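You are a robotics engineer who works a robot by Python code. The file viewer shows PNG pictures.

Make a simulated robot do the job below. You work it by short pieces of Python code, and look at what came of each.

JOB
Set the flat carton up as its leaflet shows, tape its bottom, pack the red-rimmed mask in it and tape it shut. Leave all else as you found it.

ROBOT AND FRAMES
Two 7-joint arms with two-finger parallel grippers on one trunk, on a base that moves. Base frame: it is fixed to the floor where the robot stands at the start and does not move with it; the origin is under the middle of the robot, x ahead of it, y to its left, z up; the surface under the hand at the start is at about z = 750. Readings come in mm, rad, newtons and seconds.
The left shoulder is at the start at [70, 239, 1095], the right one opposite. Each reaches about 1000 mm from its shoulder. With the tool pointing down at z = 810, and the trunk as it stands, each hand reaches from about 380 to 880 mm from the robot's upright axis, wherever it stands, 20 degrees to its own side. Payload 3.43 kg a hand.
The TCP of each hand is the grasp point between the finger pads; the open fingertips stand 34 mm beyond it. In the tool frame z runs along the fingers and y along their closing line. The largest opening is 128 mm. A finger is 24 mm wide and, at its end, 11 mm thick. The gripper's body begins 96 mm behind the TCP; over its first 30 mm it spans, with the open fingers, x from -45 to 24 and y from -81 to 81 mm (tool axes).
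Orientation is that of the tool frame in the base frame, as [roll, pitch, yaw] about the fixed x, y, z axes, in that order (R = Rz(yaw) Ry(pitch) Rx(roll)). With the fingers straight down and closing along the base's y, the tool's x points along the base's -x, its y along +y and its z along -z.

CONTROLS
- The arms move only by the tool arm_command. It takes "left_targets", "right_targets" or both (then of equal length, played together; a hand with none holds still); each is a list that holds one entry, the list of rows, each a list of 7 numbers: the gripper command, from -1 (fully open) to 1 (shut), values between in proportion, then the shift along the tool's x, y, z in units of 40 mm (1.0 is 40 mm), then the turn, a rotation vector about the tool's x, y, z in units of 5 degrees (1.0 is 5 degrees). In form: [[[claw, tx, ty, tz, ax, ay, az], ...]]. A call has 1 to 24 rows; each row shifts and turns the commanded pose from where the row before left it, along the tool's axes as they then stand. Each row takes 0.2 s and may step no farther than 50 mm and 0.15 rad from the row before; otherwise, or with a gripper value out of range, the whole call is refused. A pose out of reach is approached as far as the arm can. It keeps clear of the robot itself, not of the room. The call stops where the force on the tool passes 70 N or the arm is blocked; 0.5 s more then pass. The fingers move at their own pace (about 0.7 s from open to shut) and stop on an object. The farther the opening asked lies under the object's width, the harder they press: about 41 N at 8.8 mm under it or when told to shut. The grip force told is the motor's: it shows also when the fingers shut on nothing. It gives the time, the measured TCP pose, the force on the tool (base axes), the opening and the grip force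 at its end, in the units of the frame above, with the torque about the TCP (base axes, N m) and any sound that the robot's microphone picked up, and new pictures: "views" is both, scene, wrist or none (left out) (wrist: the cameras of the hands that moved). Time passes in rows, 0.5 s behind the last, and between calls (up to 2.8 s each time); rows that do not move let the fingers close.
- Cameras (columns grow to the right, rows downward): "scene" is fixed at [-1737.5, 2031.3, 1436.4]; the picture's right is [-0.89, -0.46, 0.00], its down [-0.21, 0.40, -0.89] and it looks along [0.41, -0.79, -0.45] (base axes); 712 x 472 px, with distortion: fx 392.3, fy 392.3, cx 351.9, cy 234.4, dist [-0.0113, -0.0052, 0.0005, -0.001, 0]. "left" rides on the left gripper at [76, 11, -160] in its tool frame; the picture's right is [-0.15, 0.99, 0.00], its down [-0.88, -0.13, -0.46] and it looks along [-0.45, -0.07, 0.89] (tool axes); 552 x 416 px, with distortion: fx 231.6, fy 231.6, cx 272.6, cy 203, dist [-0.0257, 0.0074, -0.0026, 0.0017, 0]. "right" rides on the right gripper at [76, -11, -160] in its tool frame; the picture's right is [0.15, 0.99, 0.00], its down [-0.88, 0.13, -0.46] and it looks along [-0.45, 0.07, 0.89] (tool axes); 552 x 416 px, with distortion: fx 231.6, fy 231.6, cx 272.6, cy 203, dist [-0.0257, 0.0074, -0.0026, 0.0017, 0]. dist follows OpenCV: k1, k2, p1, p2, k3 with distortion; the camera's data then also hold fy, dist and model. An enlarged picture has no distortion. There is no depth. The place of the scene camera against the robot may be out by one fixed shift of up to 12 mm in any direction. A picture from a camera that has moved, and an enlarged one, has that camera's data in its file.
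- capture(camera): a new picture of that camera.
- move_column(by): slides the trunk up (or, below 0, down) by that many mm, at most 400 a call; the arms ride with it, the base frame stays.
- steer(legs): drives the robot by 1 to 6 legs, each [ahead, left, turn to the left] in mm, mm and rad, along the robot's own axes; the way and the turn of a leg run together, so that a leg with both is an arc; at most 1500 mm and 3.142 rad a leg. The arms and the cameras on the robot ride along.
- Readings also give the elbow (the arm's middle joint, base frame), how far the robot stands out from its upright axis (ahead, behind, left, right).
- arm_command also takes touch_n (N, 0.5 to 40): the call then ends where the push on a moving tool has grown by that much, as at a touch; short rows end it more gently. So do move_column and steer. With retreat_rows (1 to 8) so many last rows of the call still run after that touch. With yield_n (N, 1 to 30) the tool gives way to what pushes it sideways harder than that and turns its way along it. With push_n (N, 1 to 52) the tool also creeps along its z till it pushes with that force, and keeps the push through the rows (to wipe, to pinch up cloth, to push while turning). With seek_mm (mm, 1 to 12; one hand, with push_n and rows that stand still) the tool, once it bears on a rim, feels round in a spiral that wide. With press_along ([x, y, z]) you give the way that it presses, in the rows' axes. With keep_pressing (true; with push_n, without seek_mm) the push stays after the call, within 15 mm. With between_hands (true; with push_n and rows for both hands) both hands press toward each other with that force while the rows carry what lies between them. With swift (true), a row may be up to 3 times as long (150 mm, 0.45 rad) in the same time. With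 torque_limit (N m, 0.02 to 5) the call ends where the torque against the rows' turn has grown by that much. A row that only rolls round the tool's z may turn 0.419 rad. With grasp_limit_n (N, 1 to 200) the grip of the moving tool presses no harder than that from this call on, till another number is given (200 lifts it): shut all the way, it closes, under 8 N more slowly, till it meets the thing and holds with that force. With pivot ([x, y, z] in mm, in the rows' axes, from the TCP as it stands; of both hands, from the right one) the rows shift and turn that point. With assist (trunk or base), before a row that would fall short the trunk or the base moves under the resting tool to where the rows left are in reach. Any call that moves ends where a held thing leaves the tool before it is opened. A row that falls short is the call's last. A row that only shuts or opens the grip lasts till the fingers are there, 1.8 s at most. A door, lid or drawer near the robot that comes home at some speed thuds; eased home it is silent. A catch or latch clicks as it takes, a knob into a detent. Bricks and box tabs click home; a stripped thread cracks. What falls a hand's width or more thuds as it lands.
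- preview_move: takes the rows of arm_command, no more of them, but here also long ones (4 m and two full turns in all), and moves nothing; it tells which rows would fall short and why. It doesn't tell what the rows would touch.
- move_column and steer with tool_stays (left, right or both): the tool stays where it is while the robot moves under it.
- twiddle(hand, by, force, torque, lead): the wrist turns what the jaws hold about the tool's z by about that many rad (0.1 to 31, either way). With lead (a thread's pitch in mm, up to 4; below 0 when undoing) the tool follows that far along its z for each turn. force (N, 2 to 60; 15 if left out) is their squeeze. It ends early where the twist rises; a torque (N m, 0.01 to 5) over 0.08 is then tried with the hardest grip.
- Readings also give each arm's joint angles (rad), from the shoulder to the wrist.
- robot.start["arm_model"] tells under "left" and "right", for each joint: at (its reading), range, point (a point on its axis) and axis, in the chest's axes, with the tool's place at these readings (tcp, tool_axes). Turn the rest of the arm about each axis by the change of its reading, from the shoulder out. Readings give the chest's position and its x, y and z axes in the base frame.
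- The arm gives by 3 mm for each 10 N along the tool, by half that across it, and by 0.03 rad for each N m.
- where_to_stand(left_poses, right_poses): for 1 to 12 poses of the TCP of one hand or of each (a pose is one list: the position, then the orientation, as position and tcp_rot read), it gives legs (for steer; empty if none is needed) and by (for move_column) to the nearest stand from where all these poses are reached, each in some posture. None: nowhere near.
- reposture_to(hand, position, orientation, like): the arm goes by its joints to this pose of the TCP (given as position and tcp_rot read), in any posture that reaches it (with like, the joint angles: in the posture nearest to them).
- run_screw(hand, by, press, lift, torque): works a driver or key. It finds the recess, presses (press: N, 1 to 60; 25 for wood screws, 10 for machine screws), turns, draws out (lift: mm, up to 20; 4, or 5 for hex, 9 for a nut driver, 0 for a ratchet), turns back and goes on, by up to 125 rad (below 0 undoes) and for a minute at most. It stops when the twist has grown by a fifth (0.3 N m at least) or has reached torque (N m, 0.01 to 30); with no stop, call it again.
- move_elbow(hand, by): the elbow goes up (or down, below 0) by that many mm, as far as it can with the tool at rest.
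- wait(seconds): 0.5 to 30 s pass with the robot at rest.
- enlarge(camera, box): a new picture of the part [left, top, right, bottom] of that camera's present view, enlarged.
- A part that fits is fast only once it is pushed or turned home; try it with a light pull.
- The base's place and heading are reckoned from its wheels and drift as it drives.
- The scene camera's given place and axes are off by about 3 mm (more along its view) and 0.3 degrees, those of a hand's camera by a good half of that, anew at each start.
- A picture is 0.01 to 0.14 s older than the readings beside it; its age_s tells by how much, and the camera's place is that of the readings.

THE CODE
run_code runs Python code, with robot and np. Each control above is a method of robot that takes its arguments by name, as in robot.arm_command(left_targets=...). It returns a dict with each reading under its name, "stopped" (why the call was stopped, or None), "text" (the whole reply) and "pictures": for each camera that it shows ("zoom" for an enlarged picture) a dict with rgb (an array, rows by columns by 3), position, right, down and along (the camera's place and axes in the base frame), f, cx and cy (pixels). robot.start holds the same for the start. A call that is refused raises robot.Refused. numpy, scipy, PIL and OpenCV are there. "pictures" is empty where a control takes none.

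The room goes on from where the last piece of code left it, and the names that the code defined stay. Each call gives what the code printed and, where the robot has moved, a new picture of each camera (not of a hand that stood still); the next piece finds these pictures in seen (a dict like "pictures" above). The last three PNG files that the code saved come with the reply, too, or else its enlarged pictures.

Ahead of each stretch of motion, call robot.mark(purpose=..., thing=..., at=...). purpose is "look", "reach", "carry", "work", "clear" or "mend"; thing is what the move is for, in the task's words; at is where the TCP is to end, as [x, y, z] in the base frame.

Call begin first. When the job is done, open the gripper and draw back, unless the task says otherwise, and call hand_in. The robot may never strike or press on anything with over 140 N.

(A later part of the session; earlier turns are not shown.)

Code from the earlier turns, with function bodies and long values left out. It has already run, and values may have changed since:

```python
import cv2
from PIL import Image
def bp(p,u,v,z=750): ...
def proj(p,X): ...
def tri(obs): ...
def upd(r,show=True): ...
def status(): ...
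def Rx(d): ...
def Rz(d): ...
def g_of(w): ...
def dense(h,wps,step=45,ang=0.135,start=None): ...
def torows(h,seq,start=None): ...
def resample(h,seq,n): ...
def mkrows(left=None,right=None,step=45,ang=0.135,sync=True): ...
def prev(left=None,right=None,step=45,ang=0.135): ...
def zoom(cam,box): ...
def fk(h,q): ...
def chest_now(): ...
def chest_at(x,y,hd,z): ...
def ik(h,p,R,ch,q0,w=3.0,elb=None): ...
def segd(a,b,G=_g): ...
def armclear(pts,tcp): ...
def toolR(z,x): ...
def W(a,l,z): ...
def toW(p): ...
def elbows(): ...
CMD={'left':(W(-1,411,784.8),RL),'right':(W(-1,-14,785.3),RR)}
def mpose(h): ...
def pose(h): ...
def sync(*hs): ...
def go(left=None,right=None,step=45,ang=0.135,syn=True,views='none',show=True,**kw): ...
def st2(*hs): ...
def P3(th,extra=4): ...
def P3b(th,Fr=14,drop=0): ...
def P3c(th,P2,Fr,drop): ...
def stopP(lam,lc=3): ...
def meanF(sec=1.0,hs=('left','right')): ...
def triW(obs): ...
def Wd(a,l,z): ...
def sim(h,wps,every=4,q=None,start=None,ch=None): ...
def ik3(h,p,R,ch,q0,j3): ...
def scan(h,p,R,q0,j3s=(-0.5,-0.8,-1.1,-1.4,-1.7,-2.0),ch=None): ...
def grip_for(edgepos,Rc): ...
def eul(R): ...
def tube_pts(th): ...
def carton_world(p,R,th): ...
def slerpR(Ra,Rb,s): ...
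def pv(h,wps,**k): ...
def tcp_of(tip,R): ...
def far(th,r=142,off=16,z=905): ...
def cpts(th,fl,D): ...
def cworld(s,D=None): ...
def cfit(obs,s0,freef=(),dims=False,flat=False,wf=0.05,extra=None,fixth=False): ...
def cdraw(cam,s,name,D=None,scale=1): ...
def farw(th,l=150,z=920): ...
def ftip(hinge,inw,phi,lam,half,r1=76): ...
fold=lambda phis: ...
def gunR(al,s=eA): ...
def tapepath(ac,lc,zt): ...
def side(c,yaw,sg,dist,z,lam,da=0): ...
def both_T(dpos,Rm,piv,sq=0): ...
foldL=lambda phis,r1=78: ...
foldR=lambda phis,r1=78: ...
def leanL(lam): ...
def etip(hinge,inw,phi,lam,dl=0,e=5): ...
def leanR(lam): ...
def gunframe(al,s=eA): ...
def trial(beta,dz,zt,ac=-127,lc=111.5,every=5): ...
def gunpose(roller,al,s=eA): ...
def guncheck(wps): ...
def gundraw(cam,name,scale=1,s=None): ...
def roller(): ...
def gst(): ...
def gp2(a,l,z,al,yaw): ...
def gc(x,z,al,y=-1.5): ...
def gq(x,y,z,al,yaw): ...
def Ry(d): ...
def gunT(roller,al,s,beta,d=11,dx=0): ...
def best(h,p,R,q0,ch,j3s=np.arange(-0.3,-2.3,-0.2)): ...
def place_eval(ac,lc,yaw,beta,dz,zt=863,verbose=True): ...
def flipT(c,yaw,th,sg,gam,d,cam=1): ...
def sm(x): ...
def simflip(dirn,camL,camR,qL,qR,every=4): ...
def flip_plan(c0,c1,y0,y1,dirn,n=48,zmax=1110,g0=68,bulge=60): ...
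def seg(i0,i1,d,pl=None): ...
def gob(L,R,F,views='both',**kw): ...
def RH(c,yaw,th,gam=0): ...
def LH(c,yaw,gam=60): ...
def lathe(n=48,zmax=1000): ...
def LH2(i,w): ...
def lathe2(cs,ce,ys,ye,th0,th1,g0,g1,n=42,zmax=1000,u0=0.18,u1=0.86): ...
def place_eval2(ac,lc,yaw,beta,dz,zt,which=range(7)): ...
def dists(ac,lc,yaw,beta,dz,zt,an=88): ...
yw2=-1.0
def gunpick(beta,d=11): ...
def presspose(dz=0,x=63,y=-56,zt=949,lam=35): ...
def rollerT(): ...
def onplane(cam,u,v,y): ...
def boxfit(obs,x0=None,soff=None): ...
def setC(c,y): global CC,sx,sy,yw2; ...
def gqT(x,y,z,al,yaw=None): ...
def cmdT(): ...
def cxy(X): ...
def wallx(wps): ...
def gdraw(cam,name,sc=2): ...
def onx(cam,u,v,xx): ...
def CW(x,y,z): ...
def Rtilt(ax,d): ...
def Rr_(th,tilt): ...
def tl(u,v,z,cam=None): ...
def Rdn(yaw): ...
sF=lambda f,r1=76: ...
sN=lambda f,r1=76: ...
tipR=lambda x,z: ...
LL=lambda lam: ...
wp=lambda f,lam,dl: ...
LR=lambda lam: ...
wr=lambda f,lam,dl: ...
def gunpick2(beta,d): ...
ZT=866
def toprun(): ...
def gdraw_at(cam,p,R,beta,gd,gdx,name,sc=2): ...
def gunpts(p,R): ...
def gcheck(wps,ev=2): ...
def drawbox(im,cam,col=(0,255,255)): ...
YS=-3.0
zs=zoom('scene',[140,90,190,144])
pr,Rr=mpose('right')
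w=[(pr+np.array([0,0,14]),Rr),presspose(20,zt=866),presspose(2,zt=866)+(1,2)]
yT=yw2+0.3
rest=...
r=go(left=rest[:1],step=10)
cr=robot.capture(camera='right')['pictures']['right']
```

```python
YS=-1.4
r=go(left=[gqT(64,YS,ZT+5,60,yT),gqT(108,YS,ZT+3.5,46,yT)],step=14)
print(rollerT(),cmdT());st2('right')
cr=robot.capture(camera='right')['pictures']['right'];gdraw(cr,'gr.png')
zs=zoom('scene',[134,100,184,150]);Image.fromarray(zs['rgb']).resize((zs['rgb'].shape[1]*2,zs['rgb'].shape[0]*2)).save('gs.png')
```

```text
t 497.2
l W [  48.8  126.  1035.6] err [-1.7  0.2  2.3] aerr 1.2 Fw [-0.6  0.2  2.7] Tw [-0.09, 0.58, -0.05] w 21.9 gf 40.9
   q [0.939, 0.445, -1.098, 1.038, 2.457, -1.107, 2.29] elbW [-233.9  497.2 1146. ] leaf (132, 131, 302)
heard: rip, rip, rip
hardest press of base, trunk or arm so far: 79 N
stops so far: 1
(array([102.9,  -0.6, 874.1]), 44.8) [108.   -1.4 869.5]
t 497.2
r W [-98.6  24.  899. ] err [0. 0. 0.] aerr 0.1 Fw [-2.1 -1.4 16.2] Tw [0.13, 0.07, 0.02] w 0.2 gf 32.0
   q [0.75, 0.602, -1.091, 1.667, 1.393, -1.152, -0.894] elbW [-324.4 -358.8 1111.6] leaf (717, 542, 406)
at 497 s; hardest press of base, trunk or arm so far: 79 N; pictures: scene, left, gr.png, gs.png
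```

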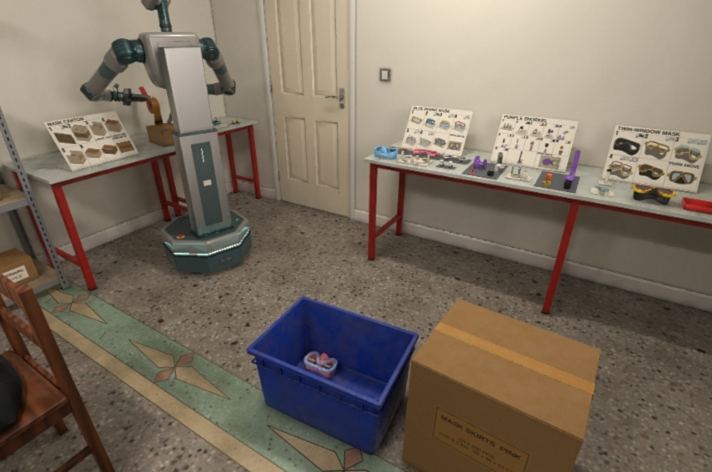

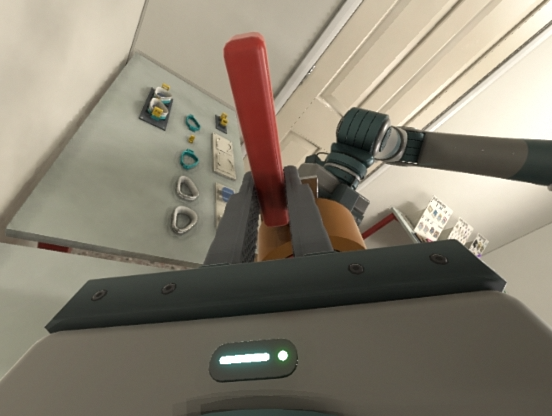

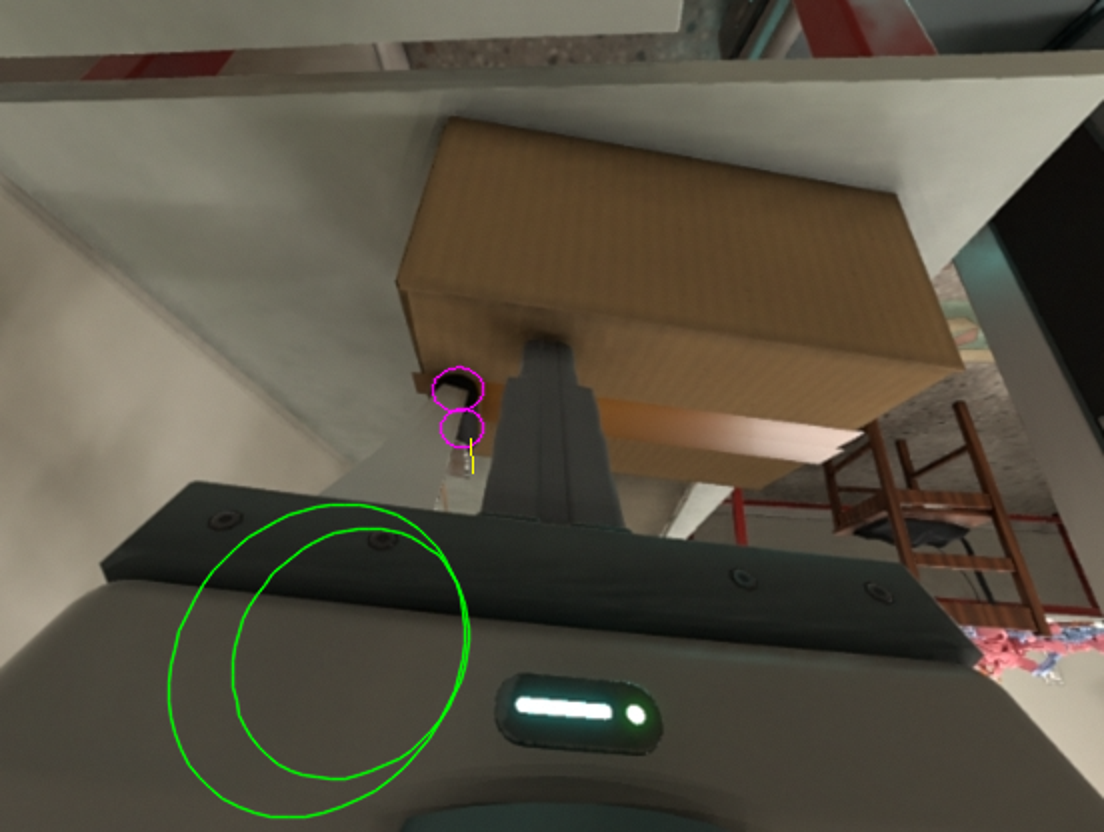

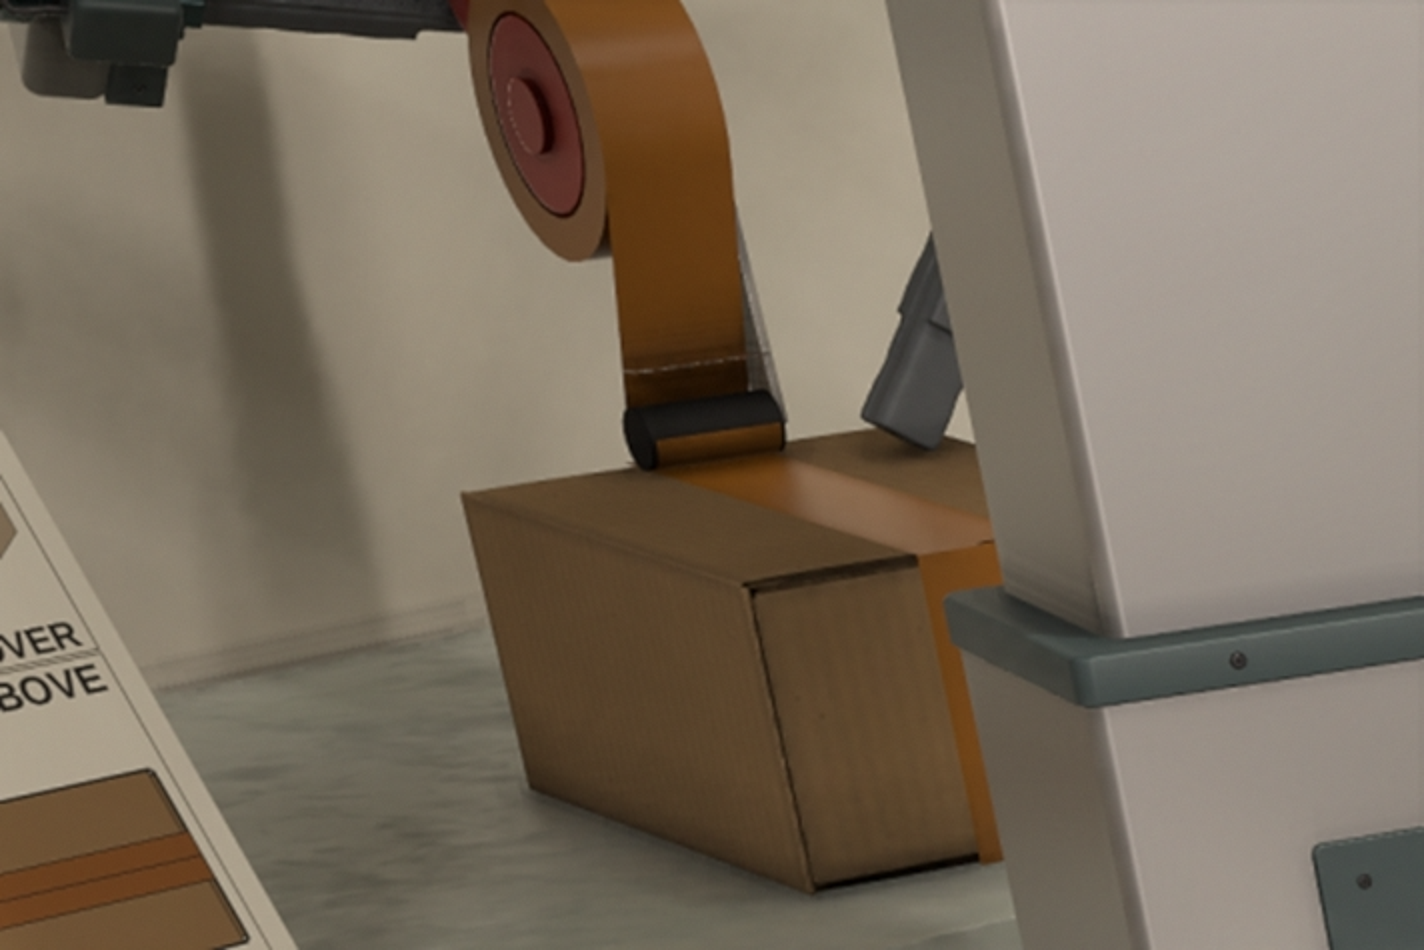

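```python
ZE=862.5;yF=yw2+2.3
w=[gqT(125,YS,ZT+4,45,yw2+0.8),gqT(139,YS,ZT+3,44,yw2+1.6),gqT(138,YS,ZE-6,43,yF),gqT(128,YS,ZE-12,42.5,yF),gqT(128,YS,ZE-12,42.5,yF)+(1,1)]
r=go(left=w,step=7)
print(rollerT(),cmdT());st2('right')
cr=robot.capture(camera='right')['pictures']['right']
zr=zoom('right',[130,110,290,260]);gdraw(zr,'gr.png')
zs=zoom('scene',[134,100,184,150]);Image.fromarray(zs['rgb']).resize((zs['rgb'].shape[1]*2,zs['rgb'].shape[0]*2)).save('gs.png')
```

```text
t 499.9
l W [  81.2  132.5 1009.4] err [ 2.  -0.4  2.3] aerr 1.9 Fw [ 6.4  0.3 -3.1] Tw [0.18, -1.17, 0.09] w 22.0 gf 40.7
   q [0.937, 0.356, -1.021, 0.824, 2.403, -1.197, 2.234] elbW [-228.1  463.7 1139.2] leaf (125, 124, 320)
heard: rip
hardest press of base, trunk or arm so far: 79 N
stops so far: 1
(array([135. ,  -0.8, 848.8]), 44.4) [128.   -1.4 850.5]
t 499.9
r W [-98.5  23.9 899. ] err [ 0.1 -0.1  0. ] aerr 0.2 Fw [-3.  -1.  17.3] Tw [0.11, 0.15, 0.03] w 0.2 gf 31.4
   q [0.752, 0.604, -1.091, 1.672, 1.393, -1.154, -0.892] elbW [-326.3 -354.2 1109.4] leaf (717, 542, 406)
at 500 s; hardest press of base, trunk or arm so far: 79 N; pictures: scene, left, gr.png, gs.png
```

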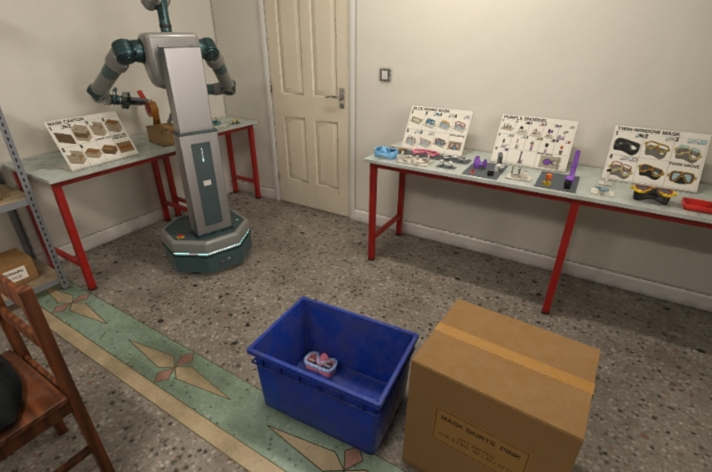

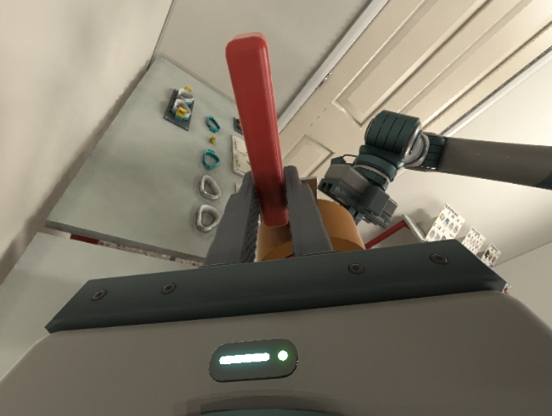

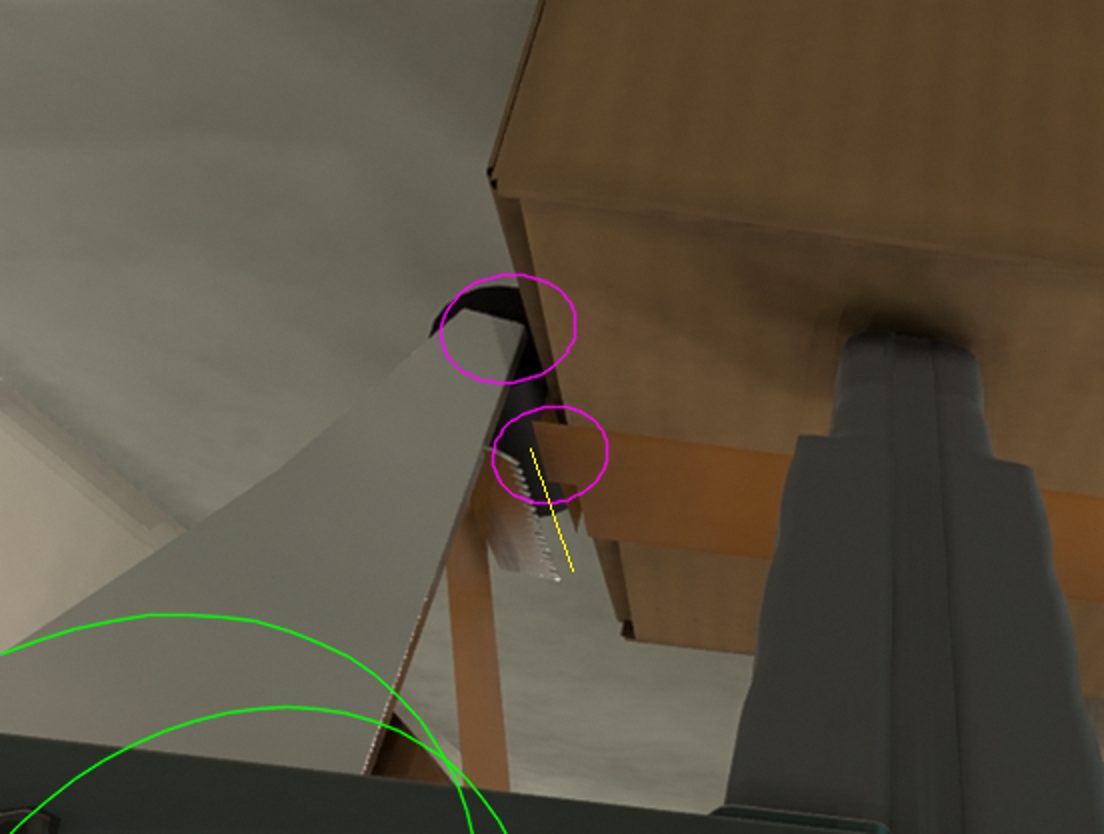

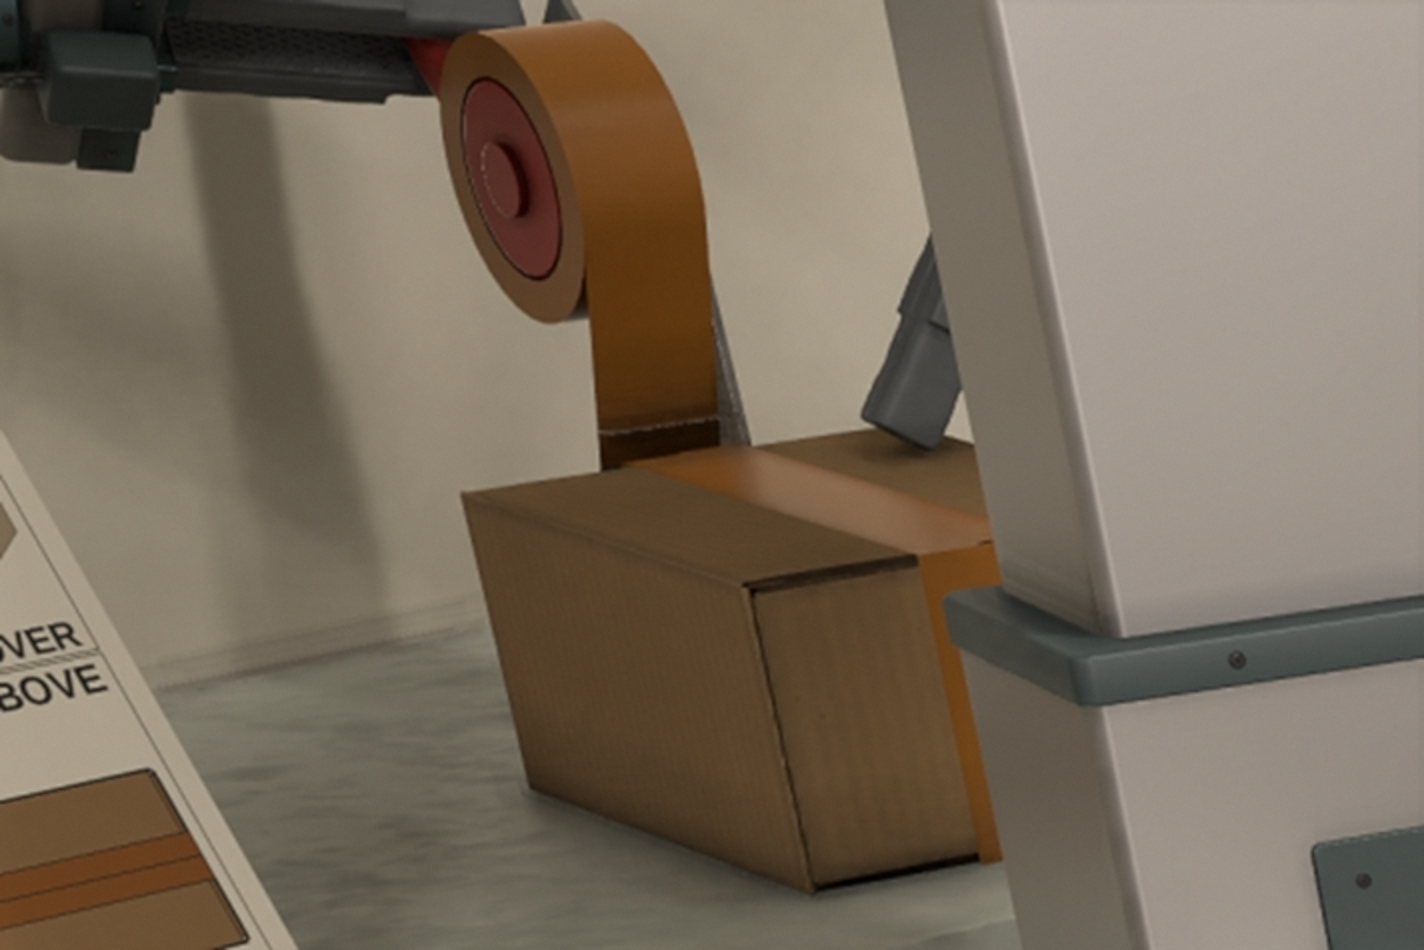

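```python
w=[gqT(129.5,YS,ZE-20,41.3,yF),gqT(129.5,YS,ZE-69,41.3,yF)]
sim('left',w,every=1);print(wallx(w))
ok=pv('left',w)
if ok:
    r=go(left=w,step=8)
    print(rollerT(),cmdT());st2('right')
    zr=zoom('right',[130,90,290,240]);gdraw(zr,'gr.png')
    zs=zoom('scene',[134,100,184,150]);Image.fromarray(zs['rgb']).resize((zs['rgb'].shape[1]*2,zs['rgb'].shape[0]*2)).save('gs.png')
```

```text
0 [ 84.  133.5 996.5] [0.95, 0.29, -1.02, 0.65, 2.43, -1.29, 2.2] 0.0 0.0 elbW [-218.1  435.2 1141.9] wr [  94.9  366.2 1034.1] (127, 124, 327)
1 [ 84.  133.5 972. ] [0.96, 0.24, -1.01, 0.51, 2.43, -1.35, 2.12] 0.0 0.0 elbW [-213.7  411.  1140.5] wr [  94.9  366.2 1009.7] (125, 120, 327)
2 [ 84.  133.5 947.5] [1.0, 0.11, -1.01, 0.18, 2.43, -1.48, 1.97] 0.9 0.1 elbW [-199.2  357.1 1154.7] wr [ 93.7 366.2 985.9] (148, 141, 327)
[(1097, 1110), (1097, 1110)]
every row is in reach
t 502.4
l W [ 87.3 133.3 947.3] err [ 3.4 -0.2 -0.2] aerr 0.7 Fw [ 2.8  0.1 -4.2] Tw [0.13, -0.64, 0.04] w 22.0 gf 40.9
   q [0.977, 0.155, -0.99, 0.305, 2.405, -1.424, 2.012] elbW [-207.8  377.9 1143.5] leaf (133, 128, 327)
heard: rip, snap, rip
hardest press of base, trunk or arm so far: 79 N
stops so far: 1
(array([134.6,  -1.9, 791.9]), 42.0) [129.5  -1.4 793.5]
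t 502.4
r W [-98.5  23.9 899. ] err [ 0.1 -0.1  0. ] aerr 0.2 Fw [-2.7 -1.  17.6] Tw [0.14, 0.13, 0.0] w 0.2 gf 31.8
   q [0.75, 0.604, -1.091, 1.672, 1.393, -1.154, -0.892] elbW [-326.3 -354.2 1109.4] leaf (717, 542, 406)
at 502 s; hardest press of base, trunk or arm so far: 79 N; pictures: scene, left, gr.png, gs.png
```

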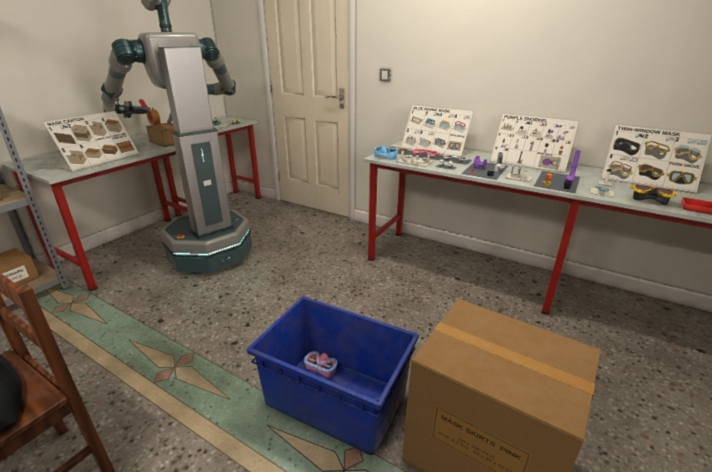

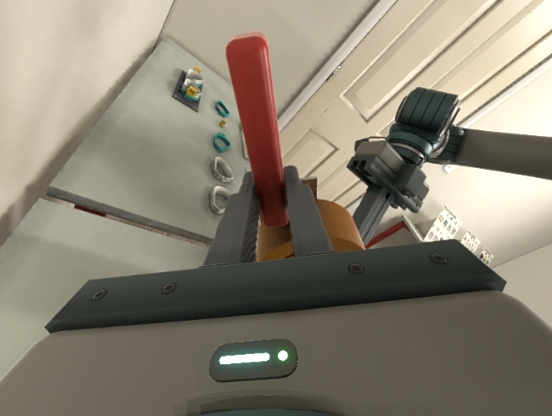

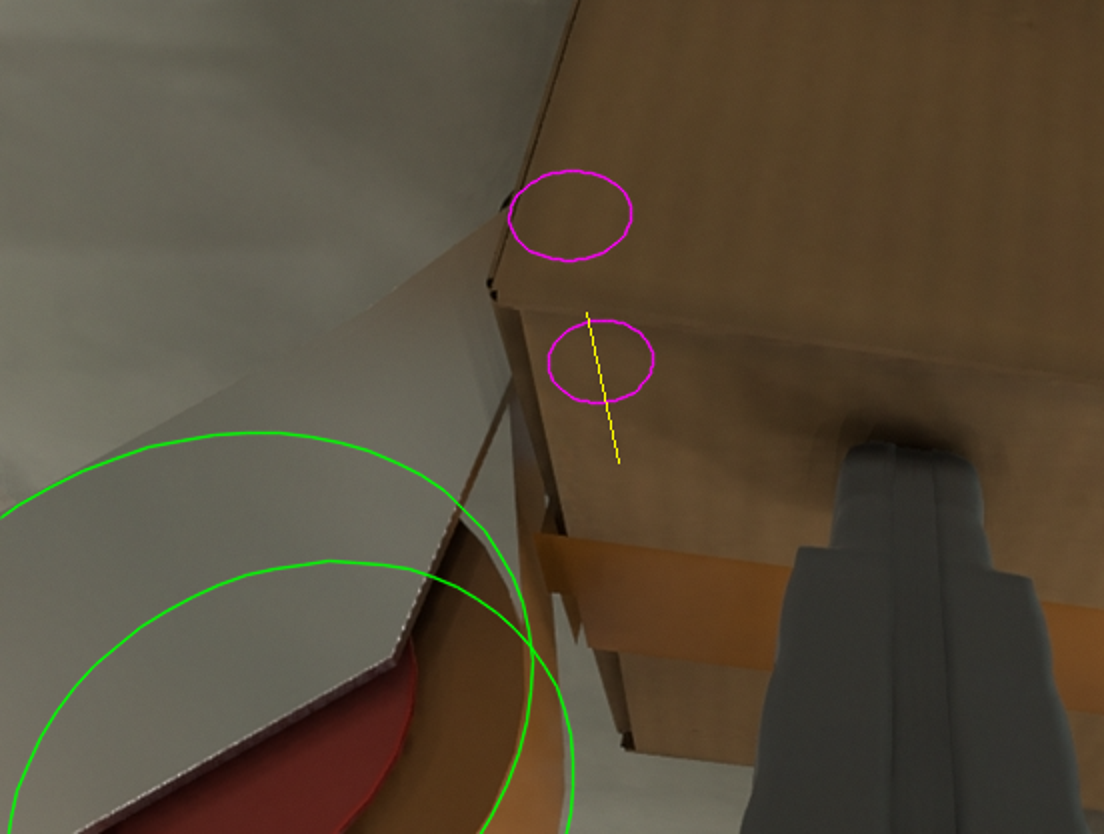

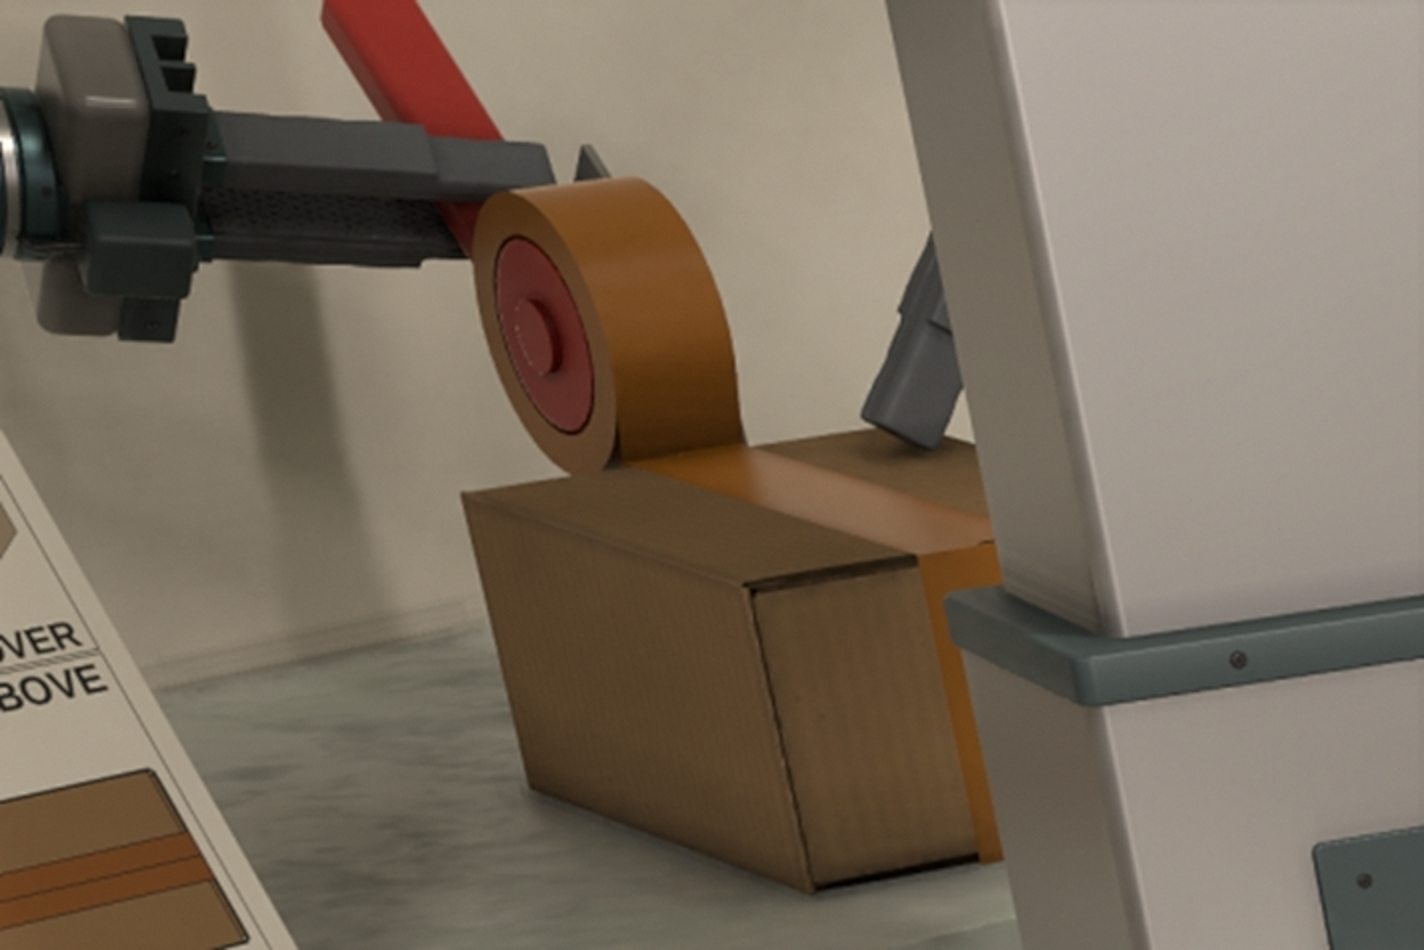

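```python
w=[gqT(130,YS,ZE-53,44,yF),gqT(130.3,YS,ZE-53,47,yF),gqT(132,YS,ZE-53,54,yF)+(1,5)]
robot.mark(purpose='mend',thing='tape (cut the gun free)',at=[float(v) for v in w[-1][0]])
r=go(left=w,step=8,ang=0.04)
print(rollerT(),cmdT());st2('right')
zr=zoom('right',[130,90,290,240]);gdraw(zr,'gr.png')
```

```text
t 505.0
l W [ 51.9 128.2 988.2] err [ 2.  -0.5  0.7] aerr 1.3 Fw [ 5.4  0.3 -2.8] Tw [0.07, -1.01, 0.21] w 22.0 gf 41.3
   q [0.845, 0.421, -1.002, 1.016, 2.342, -1.065, 2.1] elbW [-252.6  490.2 1116.6] leaf (100, 96, 282)
heard: snap
hardest press of base, trunk or arm so far: 79 N
stops so far: 1
(array([137.9,  -2.3, 808.4]), 55.2) [132.   -1.4 809.5]
t 505.0
r W [-98.5  23.9 899. ] err [ 0.1 -0.1  0. ] aerr 0.1 Fw [-3.7 -1.3 17.9] Tw [0.12, 0.14, 0.02] w 0.2 gf 31.7
   q [0.75, 0.602, -1.091, 1.669, 1.393, -1.152, -0.894] elbW [-326.3 -354.2 1109.4] leaf (716, 541, 406)
at 505 s; hardest press of base, trunk or arm so far: 79 N; pictures: scene, left, gr.png
```

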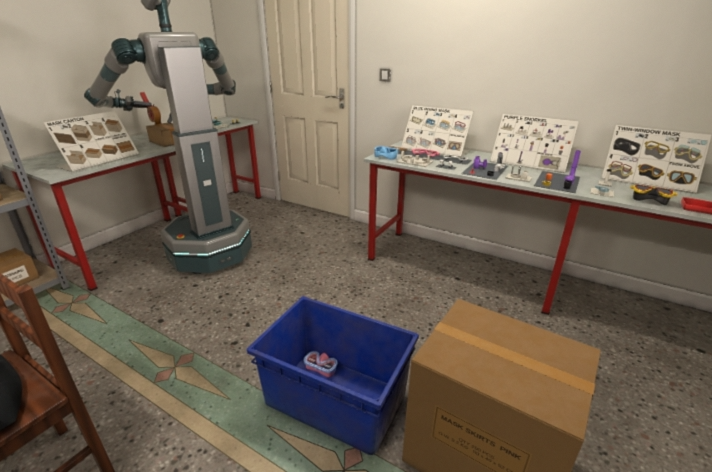

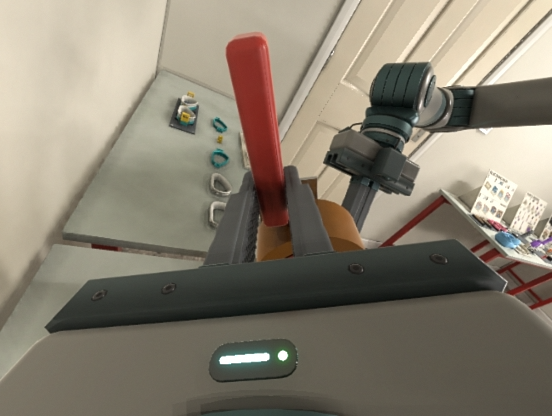

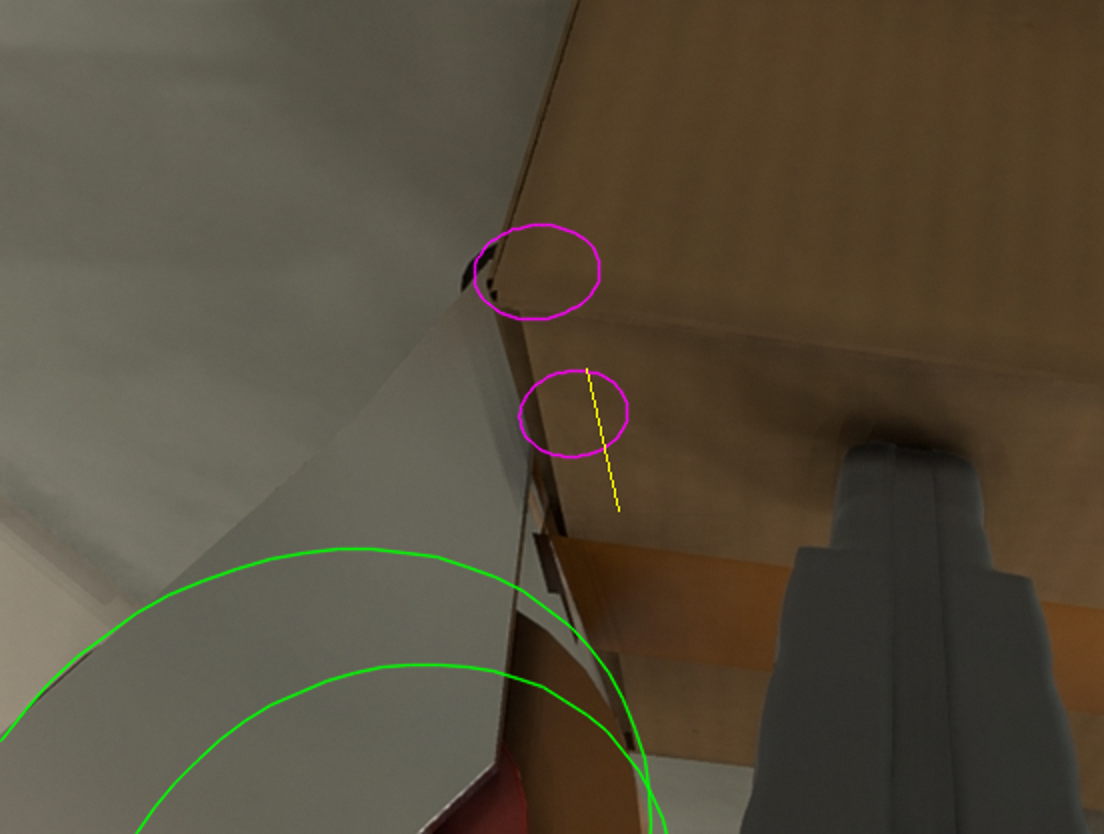

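```python
wl=[gqT(150,YS,ZE-50,53,yF),gqT(150,5,ZT+35,55,yF),gqT(70,70,ZT+125,64)]
sim('left',wl,every=2);print(wallx(wl));gcheck(wl,1)
sync('right');pr,Rr=mpose('right')
look=presspose(35,x=225,y=-60,zt=866)
wr_=[(pr+np.array([0,0,25]),Rr),look]
sim('right',wr_,every=2)
```

```text
0 [ 70.8 130.8 988.9] [0.89, 0.36, -1.0, 0.84, 2.37, -1.16, 2.07] 0.0 0.0 elbW [-236.6  461.4 1126.9] wr [  73.3  362.4 1034.5] (110, 107, 306)
2 [  66.3  134.5 1050. ] [0.92, 0.45, -1.01, 1.06, 2.35, -1.08, 2.21] 0.0 0.0 elbW [-239.3  499.1 1144.8] wr [  67.7  365.9 1096.4] (129, 129, 310)
4 [  35.5  149.  1105.8] [0.93, 0.58, -1.01, 1.32, 2.33, -0.99, 2.32] 0.0 0.0 elbW [-255.8  549.3 1161.9] wr [  36.9  380.1 1153.7] (146, 146, 300)
6 [ -21.5  174.3 1156.5] [0.92, 0.74, -0.99, 1.62, 2.31, -0.9, 2.4] 0.0 0.0 elbW [-288.5  608.2 1182.2] wr [ -19.3  405.  1206.6] (165, 165, 279)
7 [ -50.   187.  1181.8] [0.92, 0.82, -0.97, 1.75, 2.3, -0.87, 2.44] 0.0 0.0 elbW [-305.1  633.3 1195.4] wr [ -47.5  417.4 1233.1] (179, 179, 276)
[(1075, 1079), (1069, 1071), (981, 972)]
[ 70.8 130.8 988.9] leaflet 328 box 0 minz 800.0 mina -64.0 maxX 1049.0
[  68.6  132.7 1019.4] leaflet 321 box 0 minz 830.0 mina -65.0 maxX 1046.0
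[  66.3  134.5 1050. ] leaflet 315 box 15 minz 859.0 mina -66.0 maxX 1044.0
[  64.1  136.3 1080.5] leaflet 312 box 31 minz 889.0 mina -66.0 maxX 1041.0
[  35.5  149.  1105.8] leaflet 288 box 45 minz 911.0 mina -92.0 maxX 1016.0
[   7.   161.7 1131.1] leaflet 266 box 67 minz 933.0 mina -119.0 maxX 990.0
[ -21.5  174.3 1156.5] leaflet 242 box 90 minz 956.0 mina -145.0 maxX 964.0
[ -50.   187.  1181.8] leaflet 220 box 112 minz 979.0 mina -170.0 maxX 938.0
0 [-98.5  23.9 924. ] [0.78, 0.61, -1.08, 1.7, 1.4, -1.18, -0.85] 0.0 0.0 elbW [-315.7 -360.  1118.1] wr [ -84.5 -113.1 1115.7] (717, 543, 404)
2 [-17.7  30.2 929.9] [0.89, 0.48, -1.07, 1.41, 1.47, -1.24, -1.01] 0.0 0.0 elbW [-270.6 -313.5 1132.7] wr [  -4.  -105.7 1122.4] (696, 565, 435)
4 [ 63.2  36.5 935.7] [1.0, 0.32, -1.05, 1.02, 1.52, -1.29, -1.22] 0.0 0.0 elbW [-224.4 -249.7 1159.7] wr [  76.5  -98.2 1129.1] (657, 595, 475)
at 505 s; hardest press of base, trunk or arm so far: 79 N; pictures: none, as the robot has not moved
```

```python
robot.mark(purpose='clear',thing='tape gun',at=[float(v) for v in wl[1][0]])
r=go(left=[wl[0]+(1,2),wl[1]],step=25)
if not r['bad']:
    robot.mark(purpose='look',thing='tape end on the far wall',at=[float(v) for v in look[0]])
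    r=go(left=[wl[2]],right=[(pr+np.array([0,0,25]),Rr),presspose(32,x=110,y=-62,zt=866),look],step=30,views='wrist')
    cr=r['pictures']['right']
    print(proj(cr,np.array([CW(122,0,866),CW(122,0,750)])))
    u,v=proj(cr,CW(122,0,810))[0]
    zr=zoom('right',[u-70,v-70,u+70,v+70]);Image.fromarray(zr['rgb']).resize((zr['rgb'].shape[1]*2,zr['rgb'].shape[0]*2)).save('far.png')
```

```text
t 506.9
l W [  63.4  135.3 1081.2] err [-0.6 -1.1  0.7] aerr 0.3 Fw [-0.  -0.8 -3.5] Tw [0.08, -0.22, -0.04] w 22.0 gf 40.5
   q [0.946, 0.492, -1.007, 1.171, 2.33, -1.037, 2.292] elbW [-238.5  518.5 1154.7] leaf (141, 141, 316)
hardest press of base, trunk or arm so far: 79 N
stops so far: 1
t 509.7
l W [ -50.3  187.3 1182.6] err [-0.2  0.2  0.8] aerr 0.3 Fw [ 1.6  0.3 -3.9] Tw [0.07, -0.23, 0.01] w 22.0 gf 41.4
   q [0.929, 0.827, -0.983, 1.775, 2.3, -0.859, 2.454] elbW [-304.6  638.7 1197.7] leaf (180, 180, 277)
r W [ 63.4  33.5 926.7] err [ 0.2 -3.  -9. ] aerr 0.6 Fw [ 0.9 -0.2  0.1] Tw [0.01, 0.0, 0.02] w 0.2 gf 32.1
   q [0.99, 0.33, -1.044, 1.045, 1.503, -1.293, -1.204] elbW [-225.4 -252.9 1155.1] leaf (657, 593, 479)
hardest press of base, trunk or arm so far: 79 N
stops so far: 1
[[350.  196.7]
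 [343.6 129. ]]
at 510 s; hardest press of base, trunk or arm so far: 79 N; pictures: scene, right, left, far.png
```

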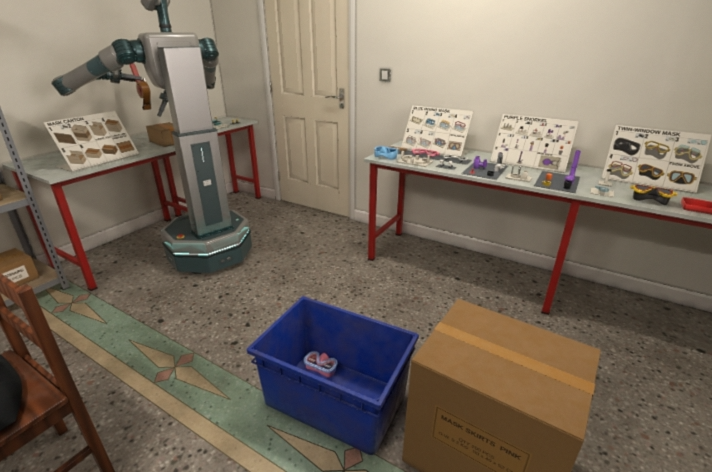

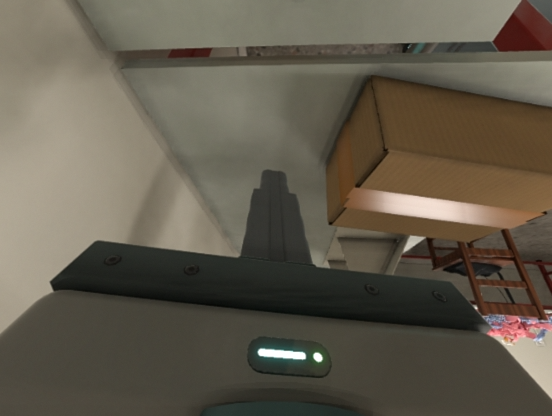

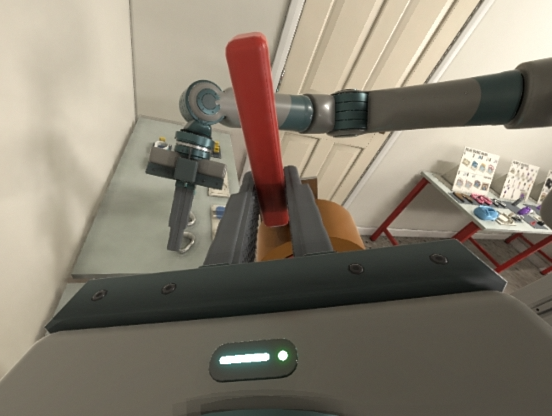

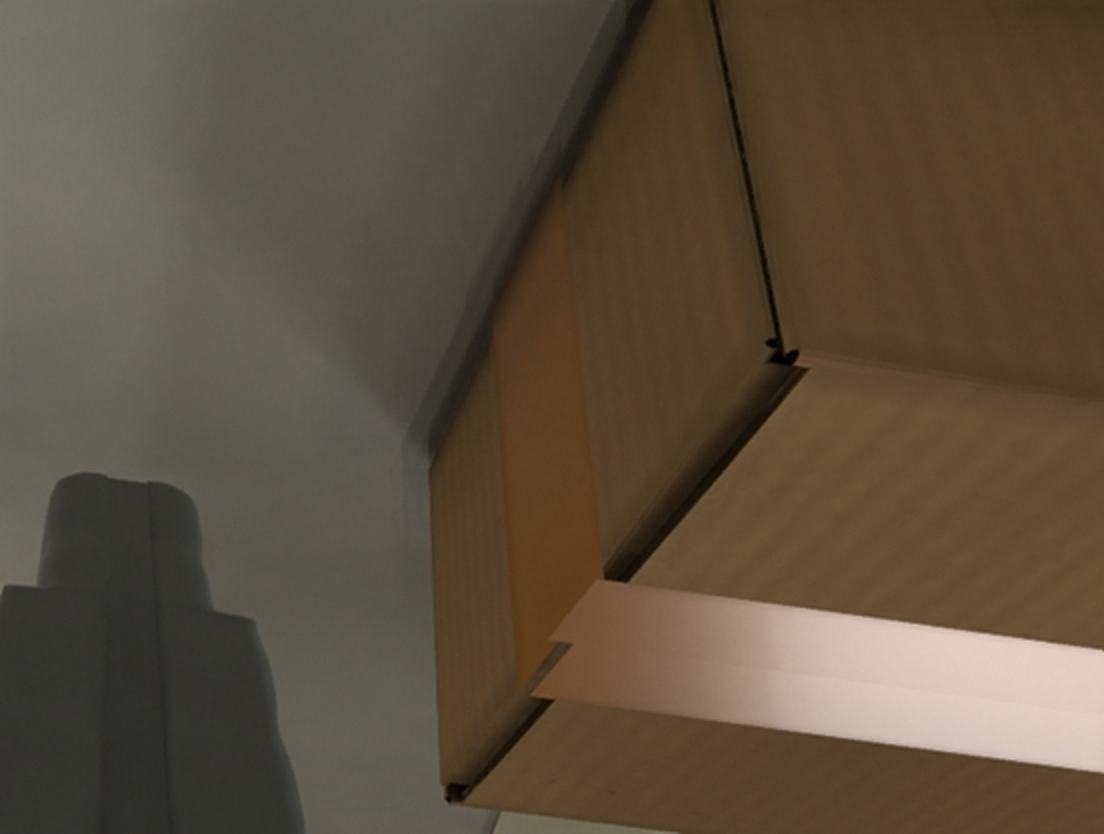

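```python
CRFAR=cr
zr=zoom('right',[310,112,400,212]);ZFAR=zr
a=zr['rgb'].astype(float)
# rectify far wall
ys=np.arange(-60,60,0.125);zs_=np.arange(875,742,-0.125)
Y,Z_=np.meshgrid(ys,zs_)
Xs=122.5-Y*np.tan(np.radians(2.3))
P_=np.array(CW(0,0,0))[None,None,:]+Xs[...,None]*(np.array(CW(1,0,0))-np.array(CW(0,0,0)))+Y[...,None]*(np.array(CW(0,1,0))-np.array(CW(0,0,0)))+Z_[...,None]*np.array([0,0,1.])
d=P_-np.array(zr['position']);c=np.stack([d@zr['right'],d@zr['down'],d@zr['along']],-1)
U=(c[...,0]/c[...,2]*zr['f']+zr['cx']).astype(np.float32);V=(c[...,1]/c[...,2]*zr['f']+zr['cy']).astype(np.float32)
rect=cv2.remap(zr['rgb'],U,V,cv2.INTER_CUBIC)
rect=np.clip((rect.astype(float)-15)*2.2,0,255).astype(np.uint8);rect=np.ascontiguousarray(rect)
for z in range(750,876,10):
    yy=int((875-z)*8);cv2.line(rect,(0,yy),(25,yy),(255,255,255),1);cv2.putText(rect,str(z),(28,yy+5),cv2.FONT_HERSHEY_SIMPLEX,0.5,(255,255,255),1)
Image.fromarray(rect).save('rect.png')
Image.fromarray(np.clip((a-15)*2.0,0,255).astype(np.uint8)).resize((a.shape[1]*3,a.shape[0]*3),Image.LANCZOS).save('far.png')
```

```text
at 510 s; hardest press of base, trunk or arm so far: 79 N; pictures: rect.png, far.png
```

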